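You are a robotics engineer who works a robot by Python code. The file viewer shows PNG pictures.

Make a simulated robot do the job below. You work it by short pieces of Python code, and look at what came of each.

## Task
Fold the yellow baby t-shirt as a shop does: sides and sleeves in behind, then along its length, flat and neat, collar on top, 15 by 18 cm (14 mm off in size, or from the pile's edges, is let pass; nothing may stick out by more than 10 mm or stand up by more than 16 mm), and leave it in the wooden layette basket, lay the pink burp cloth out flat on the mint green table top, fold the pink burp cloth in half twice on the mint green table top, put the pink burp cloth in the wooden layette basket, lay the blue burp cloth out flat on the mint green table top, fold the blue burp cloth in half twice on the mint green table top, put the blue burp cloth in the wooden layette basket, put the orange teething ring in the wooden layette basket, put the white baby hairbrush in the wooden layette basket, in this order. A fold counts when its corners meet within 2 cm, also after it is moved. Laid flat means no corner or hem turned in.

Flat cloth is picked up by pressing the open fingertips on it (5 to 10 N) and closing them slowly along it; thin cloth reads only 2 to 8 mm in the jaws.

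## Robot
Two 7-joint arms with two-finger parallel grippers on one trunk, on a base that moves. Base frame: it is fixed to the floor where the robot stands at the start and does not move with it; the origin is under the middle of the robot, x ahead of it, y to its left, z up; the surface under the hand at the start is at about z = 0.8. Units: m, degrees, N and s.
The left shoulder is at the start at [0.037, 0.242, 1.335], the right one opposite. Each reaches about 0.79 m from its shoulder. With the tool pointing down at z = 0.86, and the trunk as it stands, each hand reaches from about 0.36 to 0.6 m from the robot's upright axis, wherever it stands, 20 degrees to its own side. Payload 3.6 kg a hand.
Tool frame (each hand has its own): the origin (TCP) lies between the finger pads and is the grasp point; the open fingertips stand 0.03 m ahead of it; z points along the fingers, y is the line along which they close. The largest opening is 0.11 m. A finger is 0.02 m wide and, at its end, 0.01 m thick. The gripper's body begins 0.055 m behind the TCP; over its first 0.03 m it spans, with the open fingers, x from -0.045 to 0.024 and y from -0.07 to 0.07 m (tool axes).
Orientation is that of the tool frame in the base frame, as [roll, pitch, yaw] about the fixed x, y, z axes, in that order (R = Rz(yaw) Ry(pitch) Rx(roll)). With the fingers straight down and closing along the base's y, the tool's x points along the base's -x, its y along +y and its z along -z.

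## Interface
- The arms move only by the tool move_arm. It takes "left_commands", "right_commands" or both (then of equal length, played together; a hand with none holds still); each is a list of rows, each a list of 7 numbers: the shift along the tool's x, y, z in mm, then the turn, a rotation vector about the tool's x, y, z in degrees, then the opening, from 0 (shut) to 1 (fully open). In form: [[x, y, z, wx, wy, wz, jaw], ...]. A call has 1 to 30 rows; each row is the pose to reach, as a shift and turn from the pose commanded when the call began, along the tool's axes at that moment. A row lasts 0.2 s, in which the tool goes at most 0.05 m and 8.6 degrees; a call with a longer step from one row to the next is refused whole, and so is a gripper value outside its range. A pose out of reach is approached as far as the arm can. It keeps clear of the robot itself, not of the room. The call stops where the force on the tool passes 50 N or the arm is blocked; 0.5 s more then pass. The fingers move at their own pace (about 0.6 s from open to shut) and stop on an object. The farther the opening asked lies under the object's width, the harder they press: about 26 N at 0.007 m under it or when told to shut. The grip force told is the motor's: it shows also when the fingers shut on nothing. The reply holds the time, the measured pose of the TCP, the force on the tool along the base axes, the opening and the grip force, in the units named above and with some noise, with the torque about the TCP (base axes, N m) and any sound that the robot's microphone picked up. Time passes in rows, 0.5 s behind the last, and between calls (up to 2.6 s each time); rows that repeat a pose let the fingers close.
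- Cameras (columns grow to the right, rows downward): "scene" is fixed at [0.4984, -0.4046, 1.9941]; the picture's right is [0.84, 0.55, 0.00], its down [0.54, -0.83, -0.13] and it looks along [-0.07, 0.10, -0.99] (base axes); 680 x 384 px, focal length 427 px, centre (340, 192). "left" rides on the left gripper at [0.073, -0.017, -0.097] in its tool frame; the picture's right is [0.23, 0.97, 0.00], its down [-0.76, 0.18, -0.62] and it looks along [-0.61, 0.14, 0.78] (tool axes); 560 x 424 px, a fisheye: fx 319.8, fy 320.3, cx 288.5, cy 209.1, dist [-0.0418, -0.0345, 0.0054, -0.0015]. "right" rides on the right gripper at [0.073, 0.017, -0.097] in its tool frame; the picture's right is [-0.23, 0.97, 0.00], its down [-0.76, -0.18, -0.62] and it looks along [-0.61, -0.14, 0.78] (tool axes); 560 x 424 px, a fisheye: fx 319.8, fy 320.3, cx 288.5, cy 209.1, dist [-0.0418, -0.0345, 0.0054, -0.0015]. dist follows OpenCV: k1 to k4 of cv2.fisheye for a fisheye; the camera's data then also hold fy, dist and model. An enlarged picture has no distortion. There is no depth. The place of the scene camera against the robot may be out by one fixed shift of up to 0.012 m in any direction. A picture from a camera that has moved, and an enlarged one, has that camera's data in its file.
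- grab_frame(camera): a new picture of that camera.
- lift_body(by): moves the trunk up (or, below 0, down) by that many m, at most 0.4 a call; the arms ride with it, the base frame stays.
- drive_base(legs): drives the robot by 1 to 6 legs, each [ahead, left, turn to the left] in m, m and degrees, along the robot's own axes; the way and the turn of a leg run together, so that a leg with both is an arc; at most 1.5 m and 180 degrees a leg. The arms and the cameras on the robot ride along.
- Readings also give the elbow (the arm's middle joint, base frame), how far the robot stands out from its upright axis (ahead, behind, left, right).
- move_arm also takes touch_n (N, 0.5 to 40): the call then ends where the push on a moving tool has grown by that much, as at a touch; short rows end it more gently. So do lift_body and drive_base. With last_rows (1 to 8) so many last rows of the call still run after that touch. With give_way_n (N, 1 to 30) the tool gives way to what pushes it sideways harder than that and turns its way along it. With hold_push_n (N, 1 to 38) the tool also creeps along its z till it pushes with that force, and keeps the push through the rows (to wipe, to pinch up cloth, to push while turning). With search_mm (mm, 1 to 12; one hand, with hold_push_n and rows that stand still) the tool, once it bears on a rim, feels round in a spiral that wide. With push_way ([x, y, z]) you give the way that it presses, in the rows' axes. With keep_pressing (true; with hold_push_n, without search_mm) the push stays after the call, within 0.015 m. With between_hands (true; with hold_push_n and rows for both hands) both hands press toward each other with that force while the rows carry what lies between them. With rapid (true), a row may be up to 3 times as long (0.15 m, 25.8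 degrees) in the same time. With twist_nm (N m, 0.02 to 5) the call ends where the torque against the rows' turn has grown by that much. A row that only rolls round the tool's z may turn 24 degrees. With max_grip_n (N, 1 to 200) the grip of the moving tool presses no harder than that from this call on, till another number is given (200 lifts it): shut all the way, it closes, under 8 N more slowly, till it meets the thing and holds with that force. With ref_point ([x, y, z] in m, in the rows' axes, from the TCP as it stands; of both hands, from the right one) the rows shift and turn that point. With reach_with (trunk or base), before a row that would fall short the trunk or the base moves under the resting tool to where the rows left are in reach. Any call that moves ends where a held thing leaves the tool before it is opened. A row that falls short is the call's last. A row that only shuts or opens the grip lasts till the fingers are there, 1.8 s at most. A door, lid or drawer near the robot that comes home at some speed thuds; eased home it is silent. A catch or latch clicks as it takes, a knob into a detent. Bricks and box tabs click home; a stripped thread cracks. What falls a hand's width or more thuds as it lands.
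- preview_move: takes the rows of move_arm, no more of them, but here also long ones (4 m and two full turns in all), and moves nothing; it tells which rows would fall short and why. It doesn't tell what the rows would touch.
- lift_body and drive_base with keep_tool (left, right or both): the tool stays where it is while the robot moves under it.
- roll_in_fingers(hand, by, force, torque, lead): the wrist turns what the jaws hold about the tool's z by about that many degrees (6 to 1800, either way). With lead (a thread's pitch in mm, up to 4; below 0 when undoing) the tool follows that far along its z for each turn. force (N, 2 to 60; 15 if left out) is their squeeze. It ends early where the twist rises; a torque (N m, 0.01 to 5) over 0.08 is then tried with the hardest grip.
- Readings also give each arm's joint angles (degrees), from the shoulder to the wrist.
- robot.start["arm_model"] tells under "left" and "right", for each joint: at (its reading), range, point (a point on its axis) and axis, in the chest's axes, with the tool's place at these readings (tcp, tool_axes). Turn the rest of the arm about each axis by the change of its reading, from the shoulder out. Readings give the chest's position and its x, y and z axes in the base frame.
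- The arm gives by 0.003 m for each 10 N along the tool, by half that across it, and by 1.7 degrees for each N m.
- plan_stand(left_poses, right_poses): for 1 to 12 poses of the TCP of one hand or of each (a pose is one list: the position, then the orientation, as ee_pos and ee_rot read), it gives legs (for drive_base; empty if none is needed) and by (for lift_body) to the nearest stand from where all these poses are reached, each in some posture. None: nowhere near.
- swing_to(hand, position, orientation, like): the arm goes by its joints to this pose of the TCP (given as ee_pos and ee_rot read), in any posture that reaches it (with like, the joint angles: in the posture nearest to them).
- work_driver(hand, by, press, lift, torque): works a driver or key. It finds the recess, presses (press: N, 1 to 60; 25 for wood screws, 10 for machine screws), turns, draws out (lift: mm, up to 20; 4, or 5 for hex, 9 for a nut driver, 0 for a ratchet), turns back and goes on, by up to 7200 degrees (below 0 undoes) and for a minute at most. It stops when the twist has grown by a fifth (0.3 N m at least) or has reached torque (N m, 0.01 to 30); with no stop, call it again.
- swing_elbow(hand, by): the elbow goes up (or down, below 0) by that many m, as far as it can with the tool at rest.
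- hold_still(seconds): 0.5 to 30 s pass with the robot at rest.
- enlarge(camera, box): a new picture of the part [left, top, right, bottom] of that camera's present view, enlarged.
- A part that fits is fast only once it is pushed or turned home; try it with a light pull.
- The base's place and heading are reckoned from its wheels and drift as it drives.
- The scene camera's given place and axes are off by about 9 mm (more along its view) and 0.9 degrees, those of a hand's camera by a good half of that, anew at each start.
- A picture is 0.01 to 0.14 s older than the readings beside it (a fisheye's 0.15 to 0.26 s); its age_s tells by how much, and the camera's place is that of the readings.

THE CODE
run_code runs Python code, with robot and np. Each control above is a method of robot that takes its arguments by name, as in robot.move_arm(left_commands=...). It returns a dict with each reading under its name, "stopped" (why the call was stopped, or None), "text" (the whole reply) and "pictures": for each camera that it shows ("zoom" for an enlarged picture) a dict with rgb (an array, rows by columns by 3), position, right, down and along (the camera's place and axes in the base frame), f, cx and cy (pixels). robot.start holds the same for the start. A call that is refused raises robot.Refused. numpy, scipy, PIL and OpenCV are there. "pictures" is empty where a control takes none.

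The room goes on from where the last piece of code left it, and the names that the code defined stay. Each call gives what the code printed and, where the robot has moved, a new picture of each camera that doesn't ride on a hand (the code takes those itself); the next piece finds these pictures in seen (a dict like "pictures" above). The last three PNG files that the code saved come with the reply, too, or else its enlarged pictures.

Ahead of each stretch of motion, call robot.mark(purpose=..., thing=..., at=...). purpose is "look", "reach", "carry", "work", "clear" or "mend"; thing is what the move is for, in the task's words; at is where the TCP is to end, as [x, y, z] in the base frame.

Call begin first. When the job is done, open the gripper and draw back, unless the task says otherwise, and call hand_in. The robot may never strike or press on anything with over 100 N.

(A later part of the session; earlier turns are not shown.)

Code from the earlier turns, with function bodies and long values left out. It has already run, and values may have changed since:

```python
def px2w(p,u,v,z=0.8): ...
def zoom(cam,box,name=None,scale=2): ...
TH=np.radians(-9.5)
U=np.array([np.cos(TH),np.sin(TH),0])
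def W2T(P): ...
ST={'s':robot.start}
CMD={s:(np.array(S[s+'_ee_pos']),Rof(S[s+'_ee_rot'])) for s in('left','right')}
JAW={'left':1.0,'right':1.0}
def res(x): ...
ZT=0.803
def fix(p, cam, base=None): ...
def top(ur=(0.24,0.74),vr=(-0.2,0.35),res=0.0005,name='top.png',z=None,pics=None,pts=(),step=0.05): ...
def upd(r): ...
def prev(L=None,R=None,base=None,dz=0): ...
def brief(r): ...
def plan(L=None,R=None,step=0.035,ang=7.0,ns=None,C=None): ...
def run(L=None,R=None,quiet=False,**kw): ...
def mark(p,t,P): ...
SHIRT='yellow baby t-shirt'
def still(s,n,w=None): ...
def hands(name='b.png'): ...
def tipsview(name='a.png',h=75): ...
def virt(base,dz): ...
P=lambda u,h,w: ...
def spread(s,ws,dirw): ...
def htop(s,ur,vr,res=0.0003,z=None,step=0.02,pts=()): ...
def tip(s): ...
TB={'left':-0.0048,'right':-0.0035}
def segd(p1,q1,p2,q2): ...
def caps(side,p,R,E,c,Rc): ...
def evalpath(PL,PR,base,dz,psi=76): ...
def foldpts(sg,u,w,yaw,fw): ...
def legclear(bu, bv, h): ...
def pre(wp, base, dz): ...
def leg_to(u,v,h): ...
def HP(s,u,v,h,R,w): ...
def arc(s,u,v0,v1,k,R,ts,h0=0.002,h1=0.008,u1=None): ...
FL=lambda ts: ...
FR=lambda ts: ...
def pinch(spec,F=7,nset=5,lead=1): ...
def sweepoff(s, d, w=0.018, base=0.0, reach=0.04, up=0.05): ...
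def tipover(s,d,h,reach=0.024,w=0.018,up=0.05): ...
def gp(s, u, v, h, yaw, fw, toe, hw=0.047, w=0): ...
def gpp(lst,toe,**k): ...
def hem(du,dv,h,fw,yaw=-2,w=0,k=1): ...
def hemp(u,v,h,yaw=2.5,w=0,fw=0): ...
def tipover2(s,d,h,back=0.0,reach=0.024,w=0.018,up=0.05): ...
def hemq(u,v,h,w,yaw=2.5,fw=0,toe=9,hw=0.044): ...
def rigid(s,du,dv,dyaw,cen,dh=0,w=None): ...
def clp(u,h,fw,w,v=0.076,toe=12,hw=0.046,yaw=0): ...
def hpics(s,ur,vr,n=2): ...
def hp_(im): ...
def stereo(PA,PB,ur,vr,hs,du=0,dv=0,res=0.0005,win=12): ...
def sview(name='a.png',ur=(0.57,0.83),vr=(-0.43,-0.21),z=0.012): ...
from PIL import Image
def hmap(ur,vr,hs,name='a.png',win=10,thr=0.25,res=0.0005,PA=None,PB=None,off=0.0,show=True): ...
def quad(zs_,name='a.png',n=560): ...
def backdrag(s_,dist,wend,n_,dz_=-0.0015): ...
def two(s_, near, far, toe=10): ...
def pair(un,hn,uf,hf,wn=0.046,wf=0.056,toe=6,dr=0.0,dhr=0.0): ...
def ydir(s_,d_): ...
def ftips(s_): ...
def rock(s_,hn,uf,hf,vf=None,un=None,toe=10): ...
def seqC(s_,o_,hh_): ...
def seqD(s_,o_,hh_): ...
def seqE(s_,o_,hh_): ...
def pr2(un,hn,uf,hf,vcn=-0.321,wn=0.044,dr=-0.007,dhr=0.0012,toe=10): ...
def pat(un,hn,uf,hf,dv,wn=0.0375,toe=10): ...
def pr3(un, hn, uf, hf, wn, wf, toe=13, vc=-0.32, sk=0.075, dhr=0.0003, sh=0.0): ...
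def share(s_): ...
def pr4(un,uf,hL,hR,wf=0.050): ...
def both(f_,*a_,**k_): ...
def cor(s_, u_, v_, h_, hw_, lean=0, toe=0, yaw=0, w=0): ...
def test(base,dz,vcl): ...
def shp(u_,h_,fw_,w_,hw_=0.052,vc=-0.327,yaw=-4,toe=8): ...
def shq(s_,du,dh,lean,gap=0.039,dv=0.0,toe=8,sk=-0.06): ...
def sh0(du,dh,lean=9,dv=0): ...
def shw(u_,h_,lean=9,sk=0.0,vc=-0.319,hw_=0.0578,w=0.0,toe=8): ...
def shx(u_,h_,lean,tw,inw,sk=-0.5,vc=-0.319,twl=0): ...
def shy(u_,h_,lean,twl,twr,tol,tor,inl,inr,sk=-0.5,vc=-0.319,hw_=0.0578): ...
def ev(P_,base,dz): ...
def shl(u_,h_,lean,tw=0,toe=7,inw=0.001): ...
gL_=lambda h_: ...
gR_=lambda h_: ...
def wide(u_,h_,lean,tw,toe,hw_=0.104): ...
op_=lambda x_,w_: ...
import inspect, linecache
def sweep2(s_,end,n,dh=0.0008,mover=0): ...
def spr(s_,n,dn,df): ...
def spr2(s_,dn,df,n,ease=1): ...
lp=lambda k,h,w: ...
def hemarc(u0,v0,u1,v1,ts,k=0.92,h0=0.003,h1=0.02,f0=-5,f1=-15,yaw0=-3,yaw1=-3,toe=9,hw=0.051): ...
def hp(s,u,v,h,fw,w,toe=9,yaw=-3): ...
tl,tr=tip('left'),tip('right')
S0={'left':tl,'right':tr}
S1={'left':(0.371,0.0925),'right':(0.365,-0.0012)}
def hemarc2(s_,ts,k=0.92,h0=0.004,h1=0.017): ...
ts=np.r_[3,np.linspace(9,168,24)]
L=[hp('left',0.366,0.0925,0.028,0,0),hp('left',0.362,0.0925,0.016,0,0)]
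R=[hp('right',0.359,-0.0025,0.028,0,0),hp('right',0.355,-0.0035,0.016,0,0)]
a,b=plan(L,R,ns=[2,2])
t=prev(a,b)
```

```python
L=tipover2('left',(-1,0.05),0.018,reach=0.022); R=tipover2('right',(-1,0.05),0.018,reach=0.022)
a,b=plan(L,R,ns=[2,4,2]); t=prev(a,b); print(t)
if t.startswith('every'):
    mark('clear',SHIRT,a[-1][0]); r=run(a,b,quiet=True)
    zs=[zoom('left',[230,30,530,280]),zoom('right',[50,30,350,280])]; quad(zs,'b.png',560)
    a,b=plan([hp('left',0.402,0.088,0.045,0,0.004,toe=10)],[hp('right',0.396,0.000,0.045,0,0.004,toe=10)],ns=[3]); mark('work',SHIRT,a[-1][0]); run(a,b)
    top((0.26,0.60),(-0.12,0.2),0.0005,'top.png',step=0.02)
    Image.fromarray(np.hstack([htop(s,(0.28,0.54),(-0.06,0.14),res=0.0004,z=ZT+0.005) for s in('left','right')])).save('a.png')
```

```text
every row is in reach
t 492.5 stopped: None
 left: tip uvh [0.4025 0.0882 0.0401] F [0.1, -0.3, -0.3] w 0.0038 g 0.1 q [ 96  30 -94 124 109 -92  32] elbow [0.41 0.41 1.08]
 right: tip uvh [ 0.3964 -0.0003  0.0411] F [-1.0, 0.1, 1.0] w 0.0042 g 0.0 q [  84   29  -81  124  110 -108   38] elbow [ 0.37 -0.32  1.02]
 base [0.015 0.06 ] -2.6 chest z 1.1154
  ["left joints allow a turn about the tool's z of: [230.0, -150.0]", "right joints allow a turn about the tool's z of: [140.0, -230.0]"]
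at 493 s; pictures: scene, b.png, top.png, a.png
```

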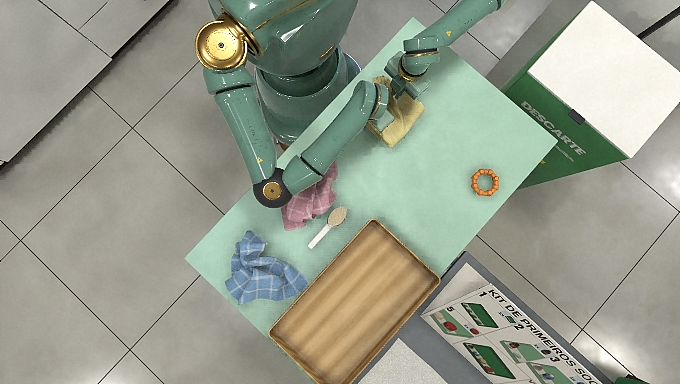

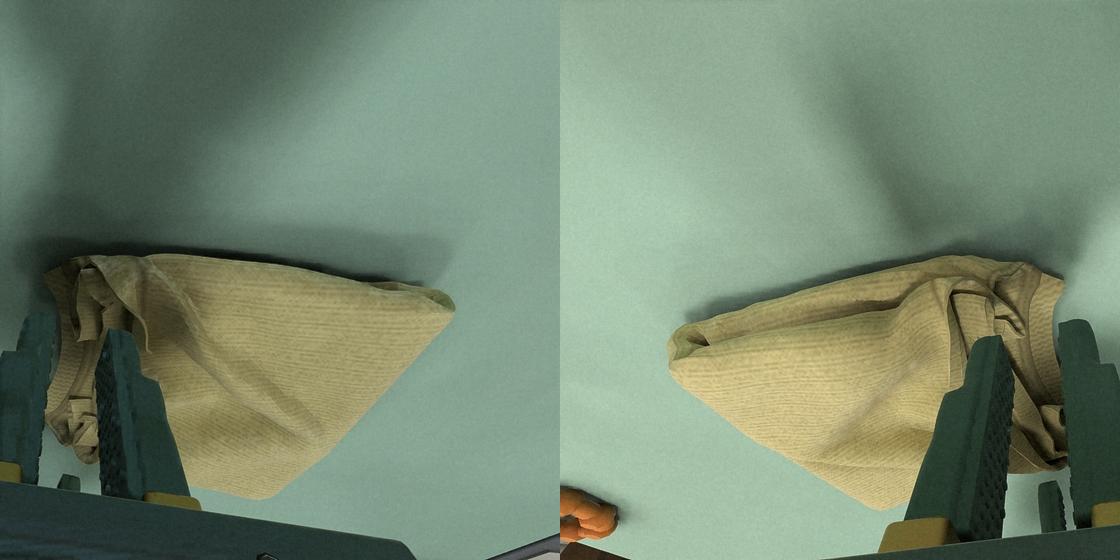

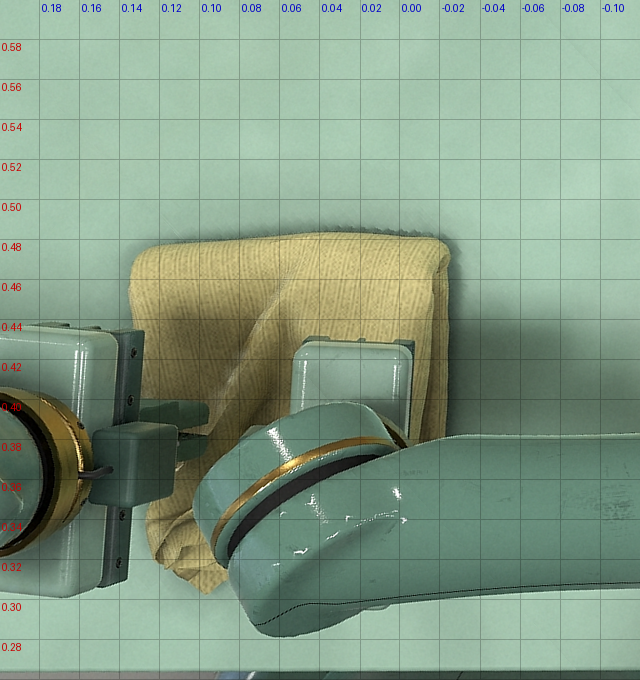

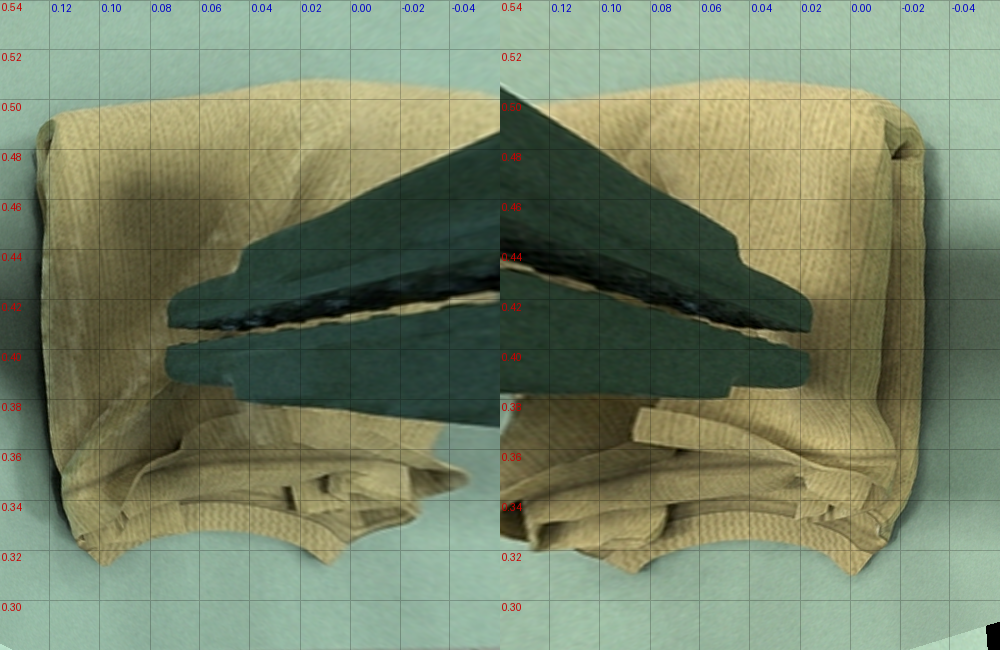

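```python
def pinpose(s_,un,uf,v,hn,hf,toe=14): return two(s_,(un,v,hn),(uf,v,hf),toe)
vL,vR=0.084,0.014
L=[pinpose('left',0.438,0.450,vL,0.040,0.039),pinpose('left',0.438,0.450,vL,0.017,0.016)]
R=[pinpose('right',0.438,0.450,vR,0.040,0.039),pinpose('right',0.438,0.450,vR,0.017,0.016)]
a,b=plan(L,R,ns=[2,3]); t=prev(a,b); print(t,evalpath(a,b,None,0))
if t.startswith('every'):
    run(a,b,quiet=True); run(still('left',5),still('right',5),hold_push_n=4.5); print(ftips('left'),ftips('right')); tipsview('b.png',h=130)
```

```text
every row is in reach (25, np.float64(0.024), 109, np.float64(0.13))
t 495.6 stopped: None
 left: tip uvh [0.4434 0.0823 0.0073] F [0.8, 0.2, 2.7] w 0.0078 g 0.0 q [ 90  31 -91 113 108 -88  20] elbow [0.41 0.42 1.05]
 right: tip uvh [0.4435 0.0153 0.0109] F [-0.7, -0.4, 2.5] w 0.0083 g 0.2 q [  78   26  -77  109  110 -104   19] elbow [ 0.36 -0.31  1.  ]
 base [0.015 0.06 ] -2.6 chest z 1.1154
  ["left joints allow a turn about the tool's z of: [200.0, -160.0]", "right joints allow a turn about the tool's z of: [160.0, -210.0]"]
[array([0.4376, 0.0823, 0.0126]), array([0.4493, 0.0823, 0.0117])] [array([0.4373, 0.0153, 0.0149]), array([0.4496, 0.0153, 0.0139])]
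at 496 s; pictures: scene, b.png
```

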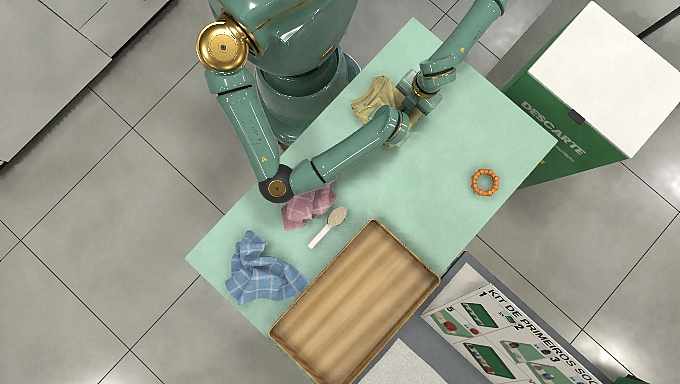

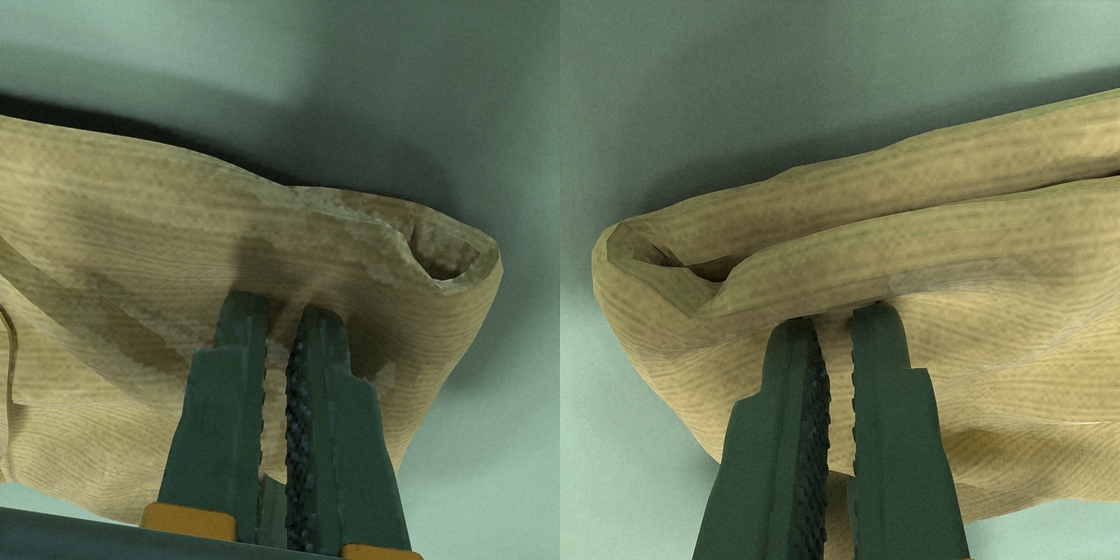

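```python
def stroke(s_,v,hf,n=12,un1=0.345,hn1=0.0115):
    uf=ftips(s_)[1][0]; out=[pinpose(s_,uf-0.012,uf,v,hf+0.0015,hf)]
    for k in range(1,n+1):
        t=k/n; out.append(pinpose(s_,uf-0.012+(un1-uf+0.012)*t,uf,v,(hf+0.003)*(1-t)+hn1*t,hf))
    return out
a=stroke('left',0.0823,0.0098); b=stroke('right',0.0153,0.012); t=prev(a,b); print(t)
if t.startswith('every'):
    run(a,b); top((0.26,0.60),(-0.12,0.2),0.0005,'top.png',step=0.02)
    Image.fromarray(np.hstack([htop(s,(0.28,0.54),(-0.06,0.14),res=0.0004,z=ZT+0.005) for s in('left','right')])).save('a.png'); tipsview('b.png',h=150)
```

```text
every row is in reach
t 501.9 stopped: None
 left: tip uvh [0.3983 0.0825 0.0063] F [0.8, -0.8, 3.0] w 0.1004 g 0.0 q [ 89  32 -94 125  99 -87  32] elbow [0.4  0.43 1.04]
 right: tip uvh [0.3977 0.0152 0.0087] F [0.2, -0.6, 3.9] w 0.1006 g 0.1 q [  77   29  -80  123  101 -103   30] elbow [ 0.36 -0.32  0.99]
 base [0.015 0.06 ] -2.6 chest z 1.1154
  ["left joints allow a turn about the tool's z of: [210.0, -140.0]", "right joints allow a turn about the tool's z of: [140.0, -210.0]"]
at 502 s; pictures: scene, top.png, a.png, b.png
```

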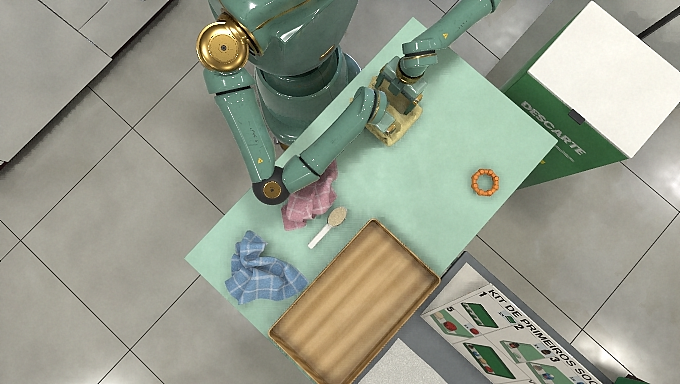

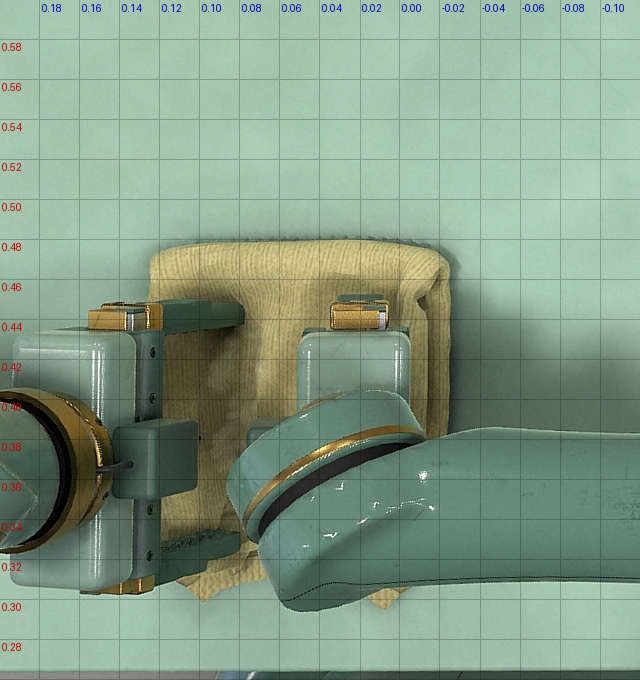

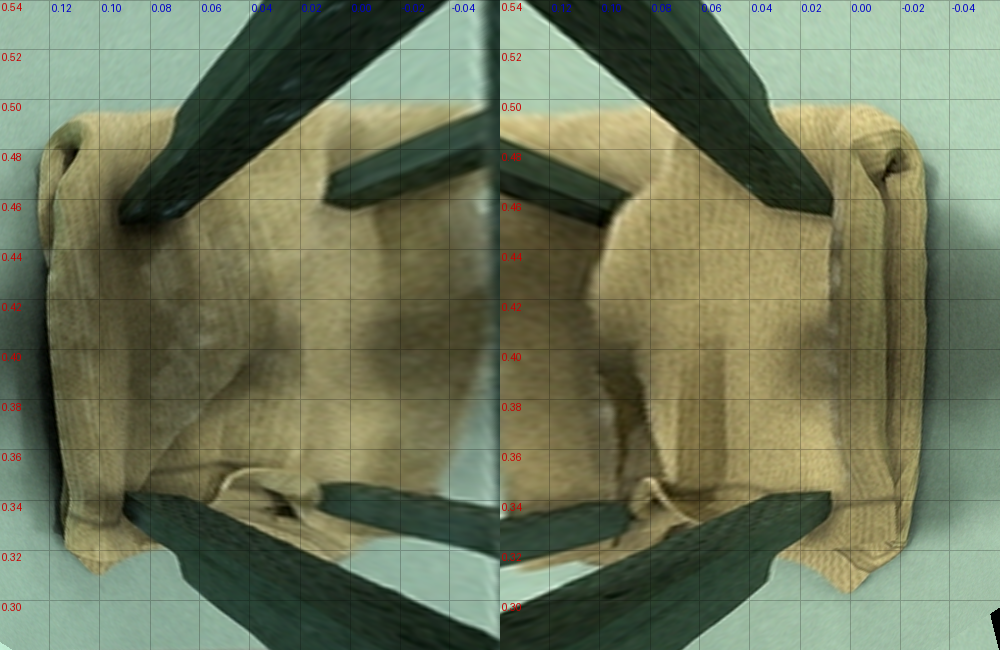

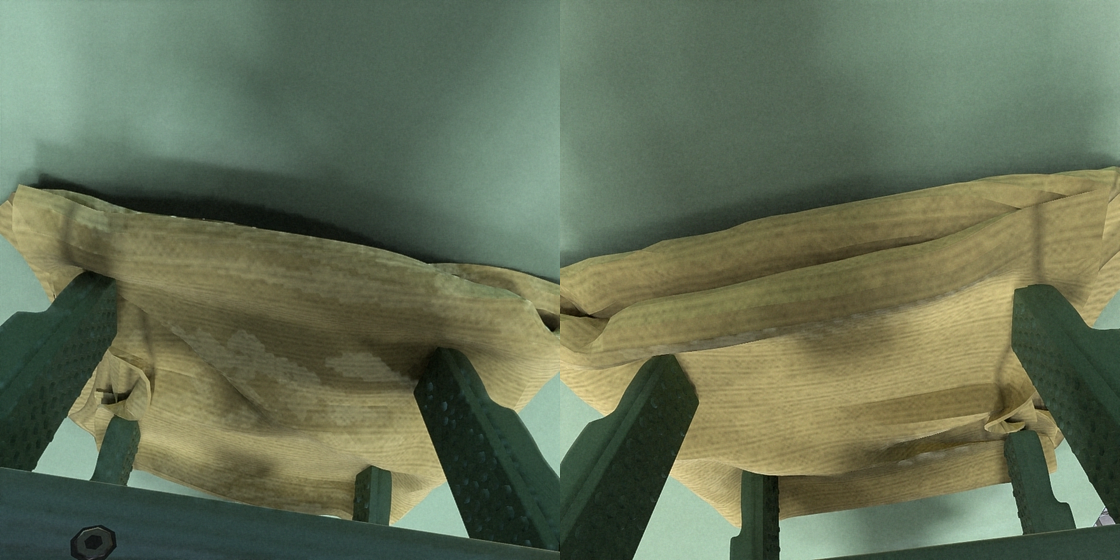

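```python
L=[rigid('left',0,0.004,0,(0.4,0.05),0.004),rigid('left',0,0.020,0,(0.4,0.05),0.006),rigid('left',0,0.030,0,(0.4,0.05),0.04,0.06)]
R=[rigid('right',0,-0.004,0,(0.4,0.05),0.003),rigid('right',0,-0.020,0,(0.4,0.05),0.004),rigid('right',0,-0.030,0,(0.4,0.05),0.04,0.06)]
a,b=plan(L,R,ns=[2,4,2]); t=prev(a,b); print(t)
if t.startswith('every'):
    run(a,b); top((0.26,0.60),(-0.12,0.2),0.0005,'top.png',step=0.02)
    Image.fromarray(np.hstack([htop(s,(0.28,0.54),(-0.06,0.14),res=0.0004,z=ZT+0.005) for s in('left','right')])).save('a.png'); tipsview('b.png',h=150)
```

```text
every row is in reach
t 504.1 stopped: None
 left: tip uvh [0.3979 0.1128 0.0455] F [0.2, -0.6, -0.4] w 0.06 g 0.0 q [ 94  39 -92 130 107 -88  30] elbow [0.39 0.46 1.07]
 right: tip uvh [ 0.3972 -0.015   0.0479] F [-1.0, -0.3, 1.5] w 0.0602 g 0.1 q [  82   35  -78  127  109 -104   30] elbow [ 0.35 -0.35  1.02]
 base [0.015 0.06 ] -2.6 chest z 1.1154
  ["left joints allow a turn about the tool's z of: [210.0, -150.0]", "right joints allow a turn about the tool's z of: [150.0, -230.0]"]
at 504 s; pictures: scene, top.png, a.png, b.png
```

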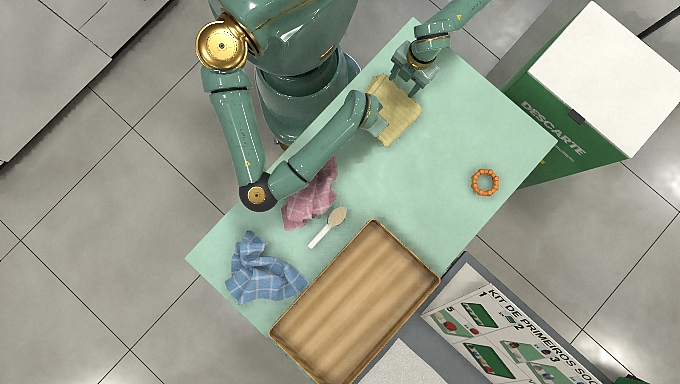

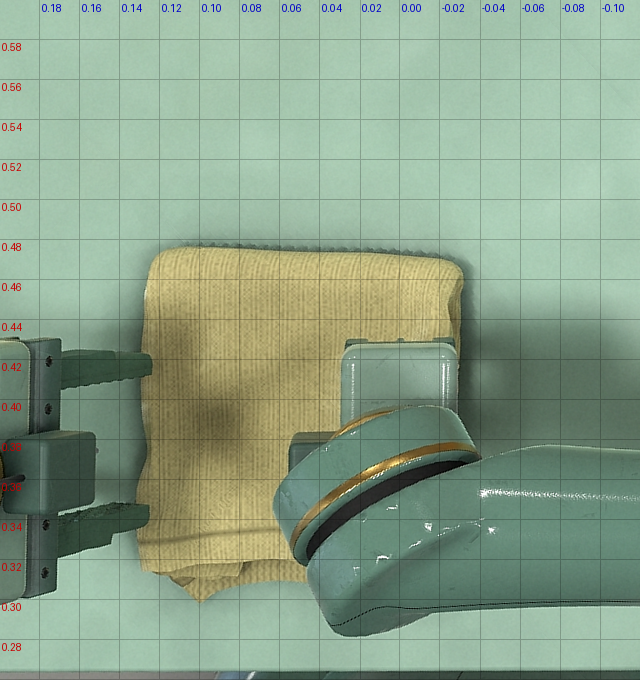

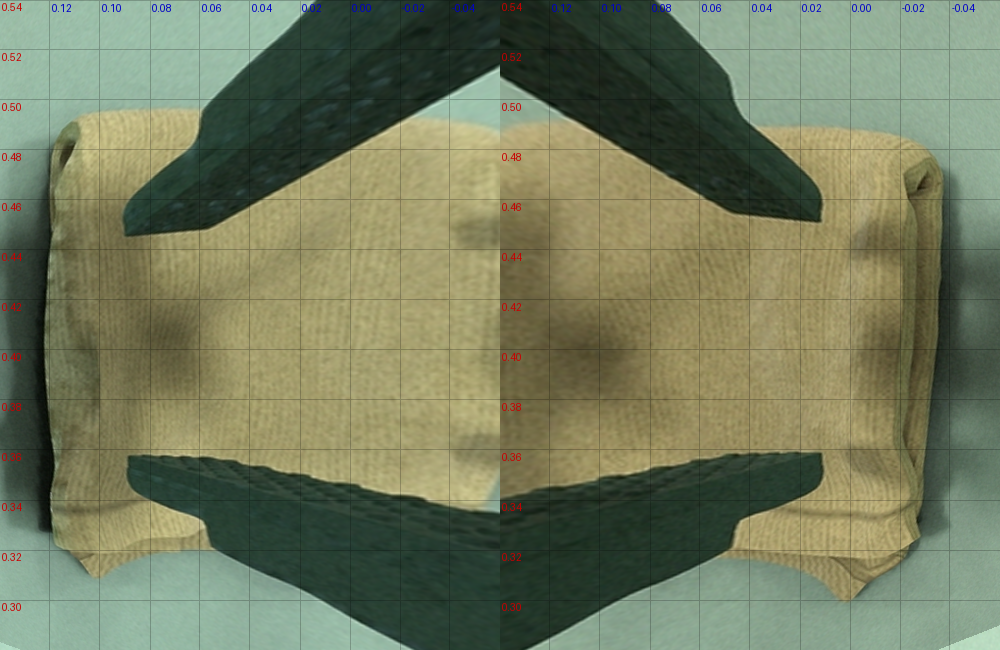

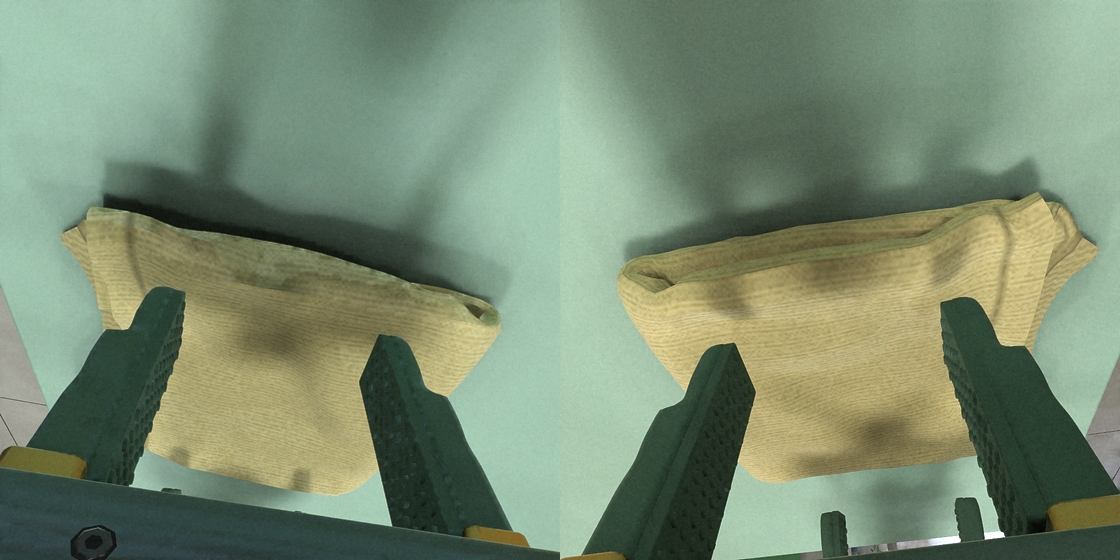

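```python
W_=[both(gp,0.370,0.047,0.04,0,0,10,hw=0.050,w=0.004),both(gp,0.368,0.047,0.012,0,0,10,hw=0.048,w=0.004)]
a,b=plan([x[0] for x in W_],[x[1] for x in W_],ns=[2,3]); t=prev(a,b); print(t,evalpath(a,b,None,0))
if t.startswith('every'):
    mark('reach',SHIRT,a[-1][0]); run(a,b,quiet=True); run(still('left',5),still('right',5),hold_push_n=3.5)
    Image.fromarray(np.hstack([htop(s,(0.25,0.39),vr_,res=0.00022,z=ZT+TB[s]+0.001,step=0.01) for s,vr_ in(('left',(0.04,0.16)),('right',(-0.06,0.06)))])).save('a.png')
    top((0.24,0.52),(-0.08,0.18),0.0004,'top.png',step=0.02)
```

```text
every row is in reach (12, np.float64(0.035), 128, np.float64(0.076))
t 507.0 stopped: None
 left: tip uvh [0.3674 0.0941 0.0042] F [0.6, 0.1, 2.7] w 0.0032 g 0.0 q [ 92  30 -98 130  98 -91  42] elbow [0.41 0.42 1.05]
 right: tip uvh [ 0.3677 -0.001   0.0076] F [-0.4, 0.1, 2.2] w 0.0038 g 0.1 q [  79   30  -84  128  103 -106   38] elbow [ 0.36 -0.33  1.  ]
 base [0.015 0.06 ] -2.6 chest z 1.1152
  ["left joints allow a turn about the tool's z of: [220.0, -130.0]", "right joints allow a turn about the tool's z of: [140.0, -230.0]"]
at 507 s; pictures: scene, a.png, top.png
```

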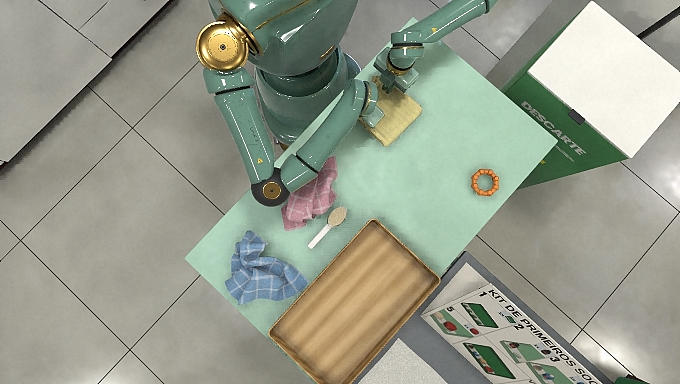

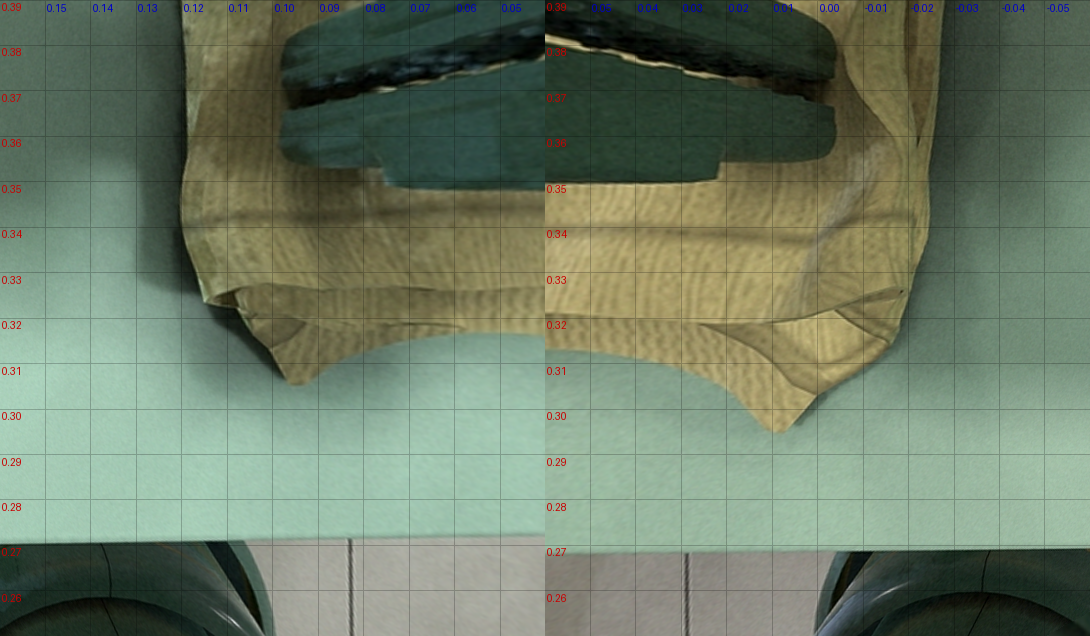

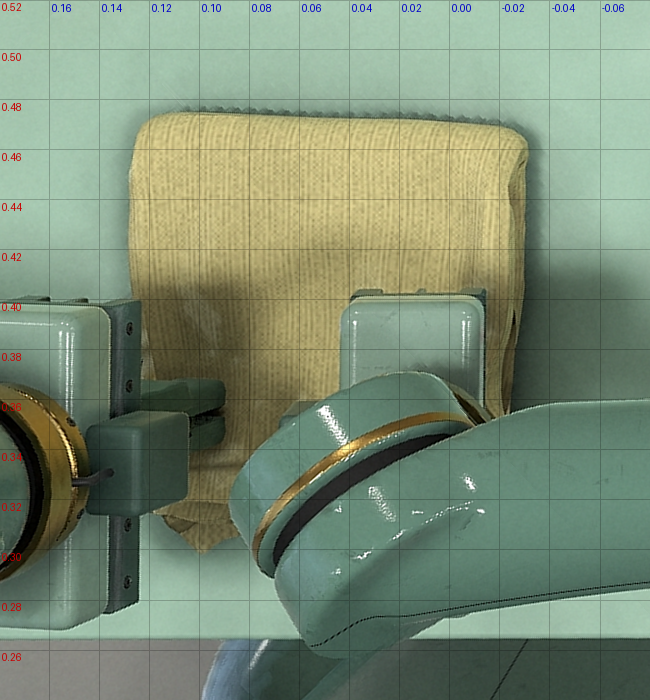

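```python
mark('work',SHIRT,CMD['left'][0]-0.076*U)
bx,by,bh=ST['s']['robot x, y, heading']; b0=W2T([bx,by]); 
r=upd(robot.drive_base(legs=[leg_to(b0[0]-0.076,b0[1],bh-np.degrees(TH))])); brief(r)
Image.fromarray(np.hstack([htop(s,(0.19,0.33),vr_,res=0.00022,z=ZT+TB[s]+0.001,step=0.01) for s,vr_ in(('left',(0.04,0.16)),('right',(-0.06,0.06)))])).save('a.png')
top((0.18,0.46),(-0.08,0.18),0.0004,'top.png',step=0.02); tipsview('b.png',h=150);
```

```text
t 508.4 stopped: None
 left: tip uvh [0.2908 0.0943 0.0043] F [-0.2, -0.5, 3.3] w 0.0032 g 0.1 q [ 92  30 -98 130  98 -91  42] elbow [0.33 0.42 1.05]
 right: tip uvh [ 0.2911 -0.0008  0.0077] F [-1.0, -0.1, 2.1] w 0.0038 g 0.1 q [  79   30  -84  128  103 -106   38] elbow [ 0.28 -0.33  1.  ]
 base [-0.059  0.061] -2.5 chest z 1.115
at 508 s; pictures: scene, a.png, top.png, b.png
```

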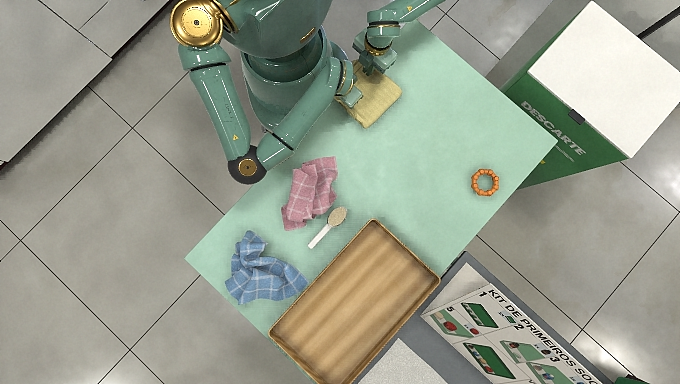

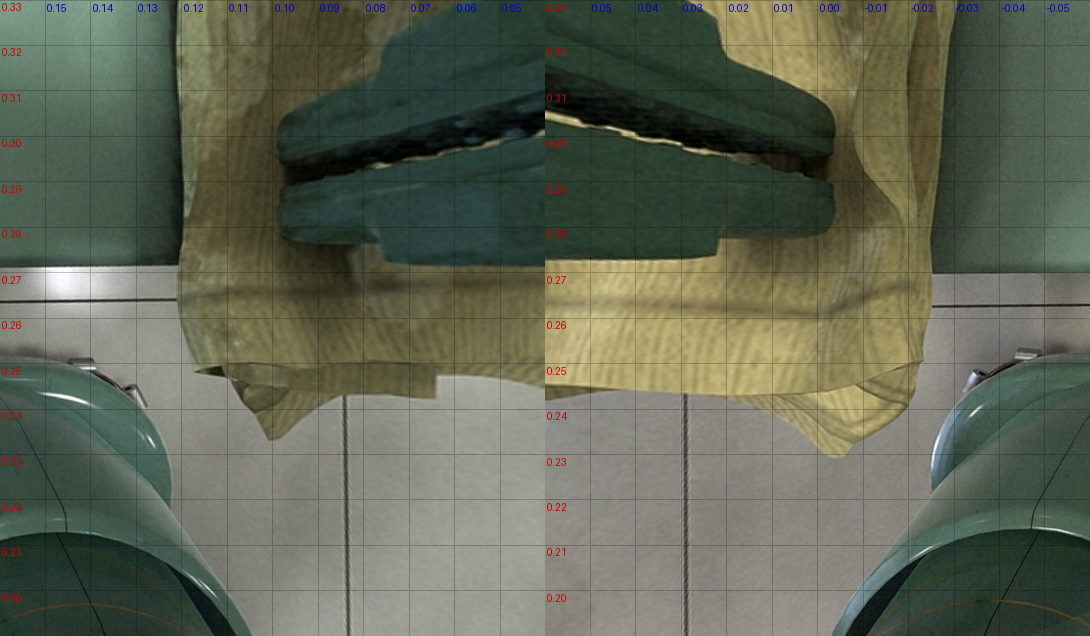

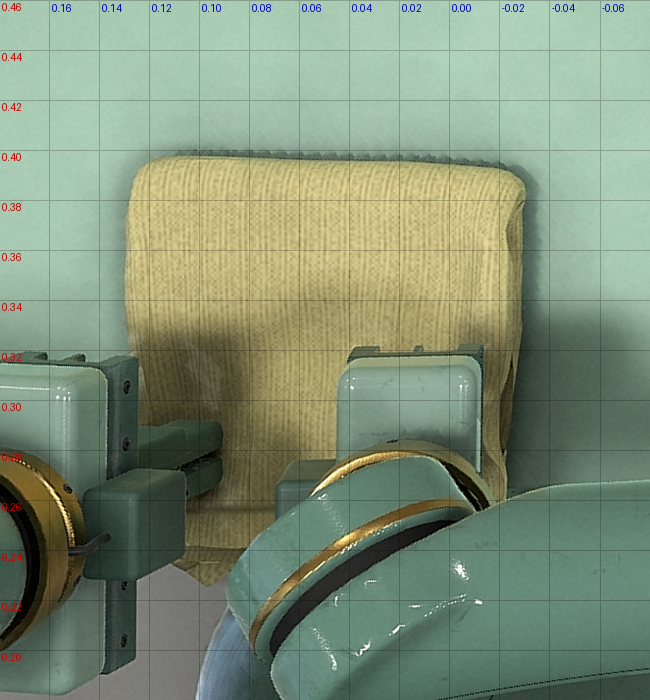

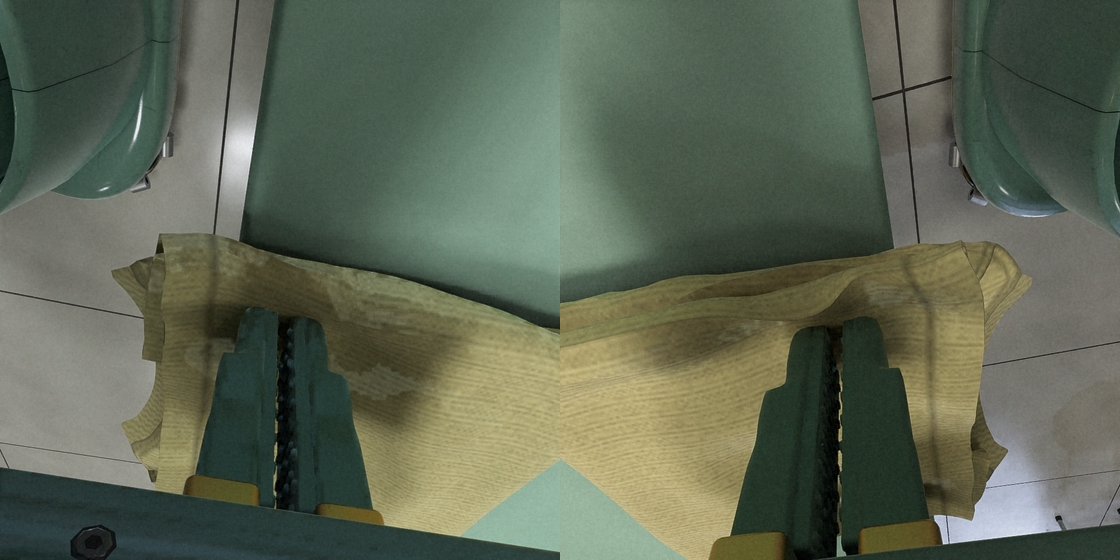

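```python
L=[rigid('left',0,0,0,(0.3,0.05),0.04)]; R=[rigid('right',0,0,0,(0.3,0.05),0.037)]
a,b=plan(L,R,ns=[2]); K=dict(v=0.0505,hw=0.049)
mark('reach',SHIRT,clp(0.266,0.004,90,0.05,**K)[0][0]); run(a,b,quiet=True)
B4=(-0.28,0.052,0)
r=upd(robot.drive_base(legs=[leg_to(*B4)]))
if not r['stopped']:
    w=clp(0.195,-0.002,90,0.066,**K)
    a,b=plan([w[0]],[w[1]],ang=7.6); t=prev(a,b); print(t,evalpath(a,b,None,0,psi=60))
    if t.startswith('every'):
        r=run(a,b); hands(); tipsview(h=110); top((0.16,0.44),(-0.08,0.18),0.0004,'top.png',step=0.02)
```

```text
every row is in reach (5, np.float64(0.034), 112, np.float64(0.02))
t 514.3 stopped: None
 left: tip uvh [ 0.1953  0.1    -0.0066] F [0.5, -0.3, -1.7] w 0.0662 g 0.1 q [  76   18 -132  112    6 -131   78] elbow [0.08 0.37 0.95]
 right: tip uvh [ 0.1947  0.0016 -0.0062] F [-3.4, 0.0, 1.9] w 0.0658 g 0.1 q [  67   24 -121  112  -10 -118   62] elbow [ 0.04 -0.3   0.93]
 base [-0.284  0.054] -0.1 chest z 1.1149
  ["left joints allow a turn about the tool's z of: [280.0, -170.0]", "right joints allow a turn about the tool's z of: [180.0, -280.0]"]
at 514 s; pictures: scene, b.png, a.png, top.png
```

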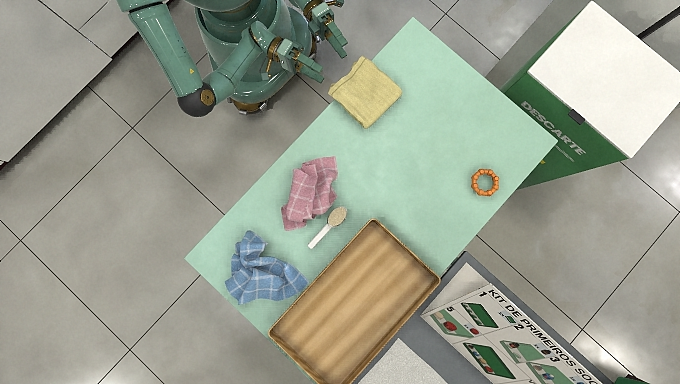

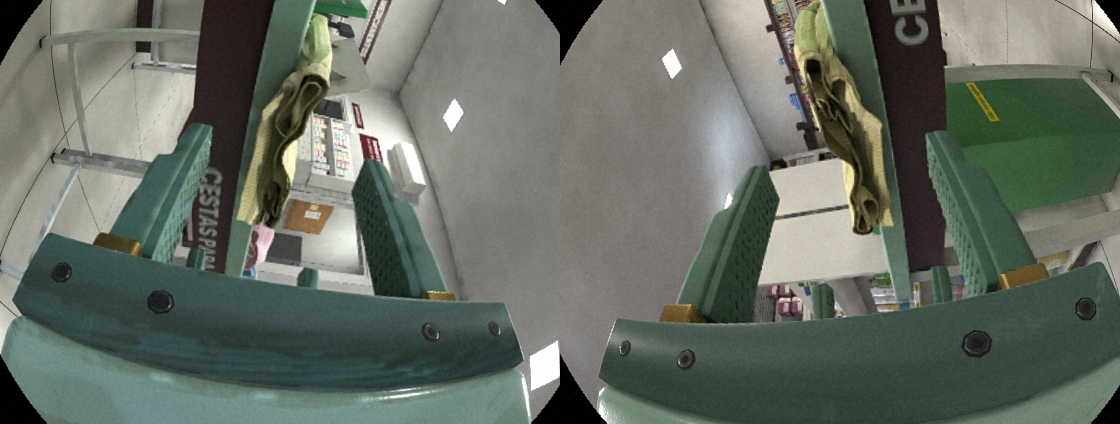

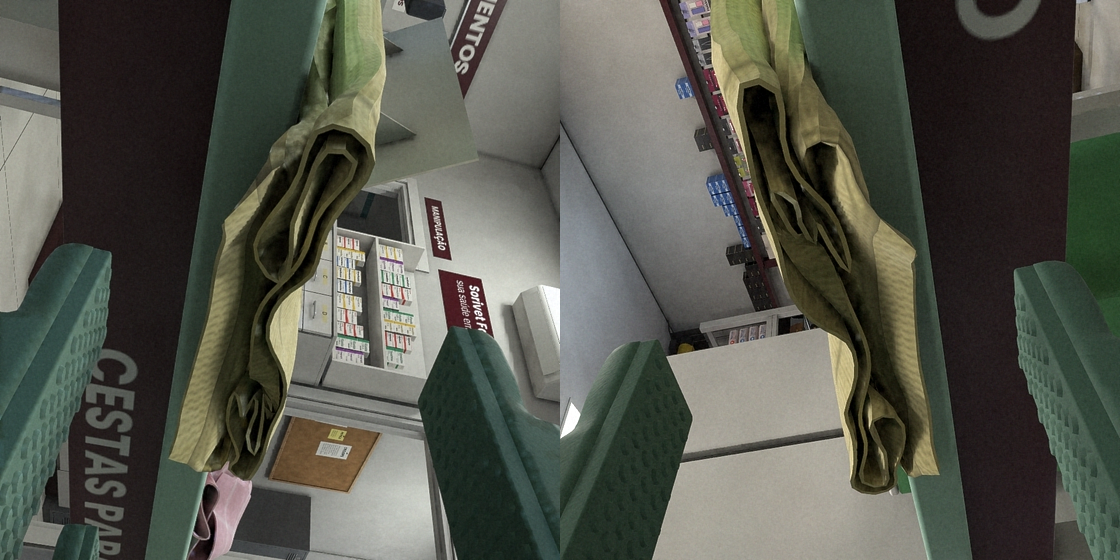

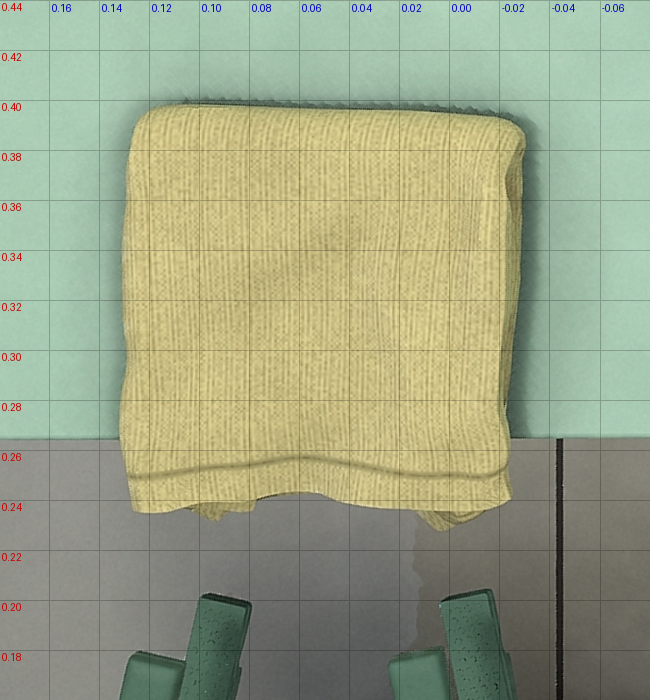

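```python
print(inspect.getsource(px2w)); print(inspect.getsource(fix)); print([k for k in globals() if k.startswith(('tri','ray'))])
PLz=hpics('left',(0.22,0.27),(-0.03,0.13),1); 
bl=robot.grab_frame(camera='left')['pictures']['left']; br=robot.grab_frame(camera='right')['pictures']['right']
zs=tipsview(h=110); zl=fix(zs[0],'left',bl); zr=fix(zs[1],'right',br)
def ray_(p,x,y):
    d=np.array(p['along'])+(x-p['cx'])/p['f']*np.array(p['right'])+(y-p['cy'])/p['f']*np.array(p['down']); return np.array(p['position']),d/np.linalg.norm(d)
def tri_(*obs):
    A=np.zeros((3,3)); b=np.zeros(3); rs=[ray_(*o) for o in obs]
    for o,d in rs: M=np.eye(3)-np.outer(d,d); A+=M; b+=M@o
    X=np.linalg.solve(A,b); return np.round(W2T(X)-[0,0,ZT],4),round(max(np.linalg.norm(np.cross(X-o,d)) for o,d in rs),4)
print(zl['rgb'].shape)
print('left tip',tri_((zl,224,220),(zr,378,472))); print('right tip',tri_((zl,170,460),(zr,355,250)))
print('left hem corner',tri_((zl,345,122),(zr,315,492))); print('right hem corner',tri_((zl,250,478),(zr,195,82)))
```

```text
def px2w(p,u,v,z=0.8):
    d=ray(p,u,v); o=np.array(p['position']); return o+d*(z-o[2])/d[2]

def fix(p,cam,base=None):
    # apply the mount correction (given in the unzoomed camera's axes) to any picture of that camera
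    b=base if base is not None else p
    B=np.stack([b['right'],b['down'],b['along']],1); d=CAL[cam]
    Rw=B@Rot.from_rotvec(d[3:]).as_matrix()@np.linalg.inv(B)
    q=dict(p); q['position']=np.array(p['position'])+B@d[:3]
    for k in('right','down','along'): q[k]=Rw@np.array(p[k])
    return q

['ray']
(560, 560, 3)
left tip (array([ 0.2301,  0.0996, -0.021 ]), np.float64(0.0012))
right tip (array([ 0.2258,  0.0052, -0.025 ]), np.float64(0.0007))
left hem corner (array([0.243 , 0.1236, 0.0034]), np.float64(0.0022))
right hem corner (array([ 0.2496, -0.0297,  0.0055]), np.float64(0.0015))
at 514 s; pictures: a.png
```

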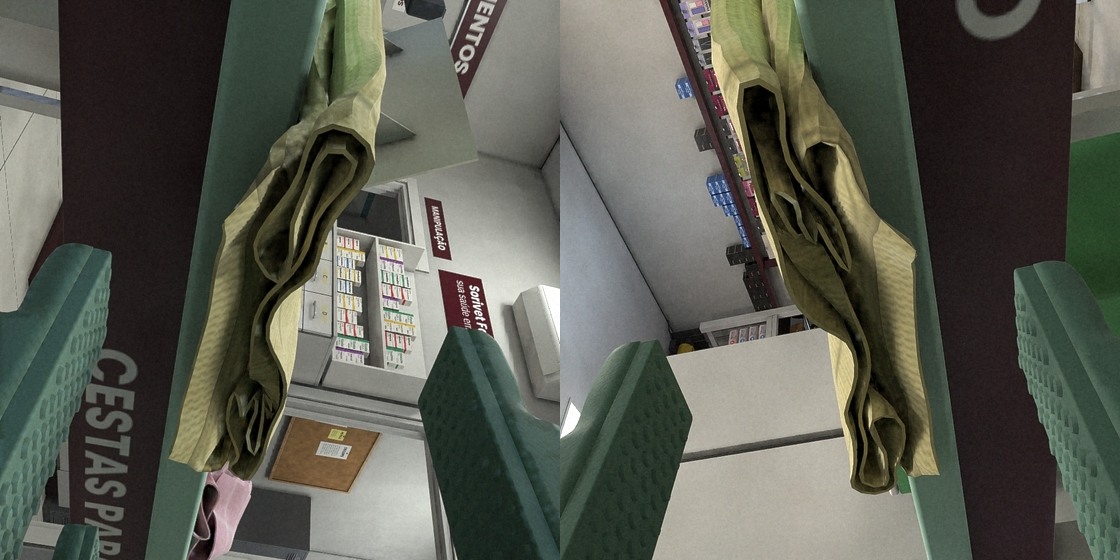

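```python
w1=clp(0.238,-0.001,90,0.062,**K); w2=clp(0.2655,0.000,90,0.058,**K)
a,b=plan([w1[0]],[w1[1]],ns=[2]); r=run(a,b,quiet=True)
a,b=plan([w2[0]],[w2[1]],ns=[3]); t=prev(a,b); print(t)
if t.startswith('every'):
    r=run(a,b,touch_n=6); z0=tipsview(h=120)
    if not r['stopped']:
        W_=[clp(0.2655,0.002,90,0.044,**K),clp(0.265,0.004,90,0.028,**K),clp(0.2645,0.0048,90,0.014,**K),clp(0.2645,0.0048,90,0.0,**K),clp(0.2645,0.0048,90,0.0,**K)]
        a,b=plan([x[0] for x in W_],[x[1] for x in W_],ns=[1,2,2,1,1]); r=run(a,b); z1=tipsview(h=120)
        Image.fromarray(np.vstack([np.hstack([z['rgb'] for z in zz]) for zz in(z0,z1)])).save('a.png')
    top((0.16,0.44),(-0.08,0.18),0.0004,'top.png',step=0.02)
```

```text
every row is in reach
t 517.2 stopped: None
 left: tip uvh [ 0.266   0.0994 -0.0041] F [0.5, -0.1, -1.4] w 0.0592 g 0.1 q [  82   17 -131  103    4 -116   75] elbow [0.09 0.36 0.98]
 right: tip uvh [ 0.2656  0.002  -0.0033] F [-3.4, 0.2, 1.7] w 0.0588 g 0.1 q [  74   22 -121  104   -8 -107   63] elbow [ 0.07 -0.29  0.96]
 base [-0.284  0.054] -0.1 chest z 1.1152
  ["left joints allow a turn about the tool's z of: [270.0, -190.0]", "right joints allow a turn about the tool's z of: [190.0, -270.0]"]
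t 524.1 stopped: None
 left: tip uvh [ 0.2637  0.0991 -0.0005] F [0.8, -0.1, -1.3] w 0.0071 g 15.8 q [  81   19 -129  105    2 -114   72] elbow [0.09 0.37 0.98]
 right: tip uvh [0.2643 0.0014 0.0013] F [-3.6, 0.2, 1.7] w 0.0076 g 13.6 q [  75   23 -121  105   -7 -107   62] elbow [ 0.07 -0.29  0.96]
 base [-0.284  0.054] -0.1 chest z 1.1155
  ["left joints allow a turn about the tool's z of: [270.0, -190.0]", "right joints allow a turn about the tool's z of: [200.0, -270.0]"]
at 524 s; pictures: scene, a.png, top.png
```

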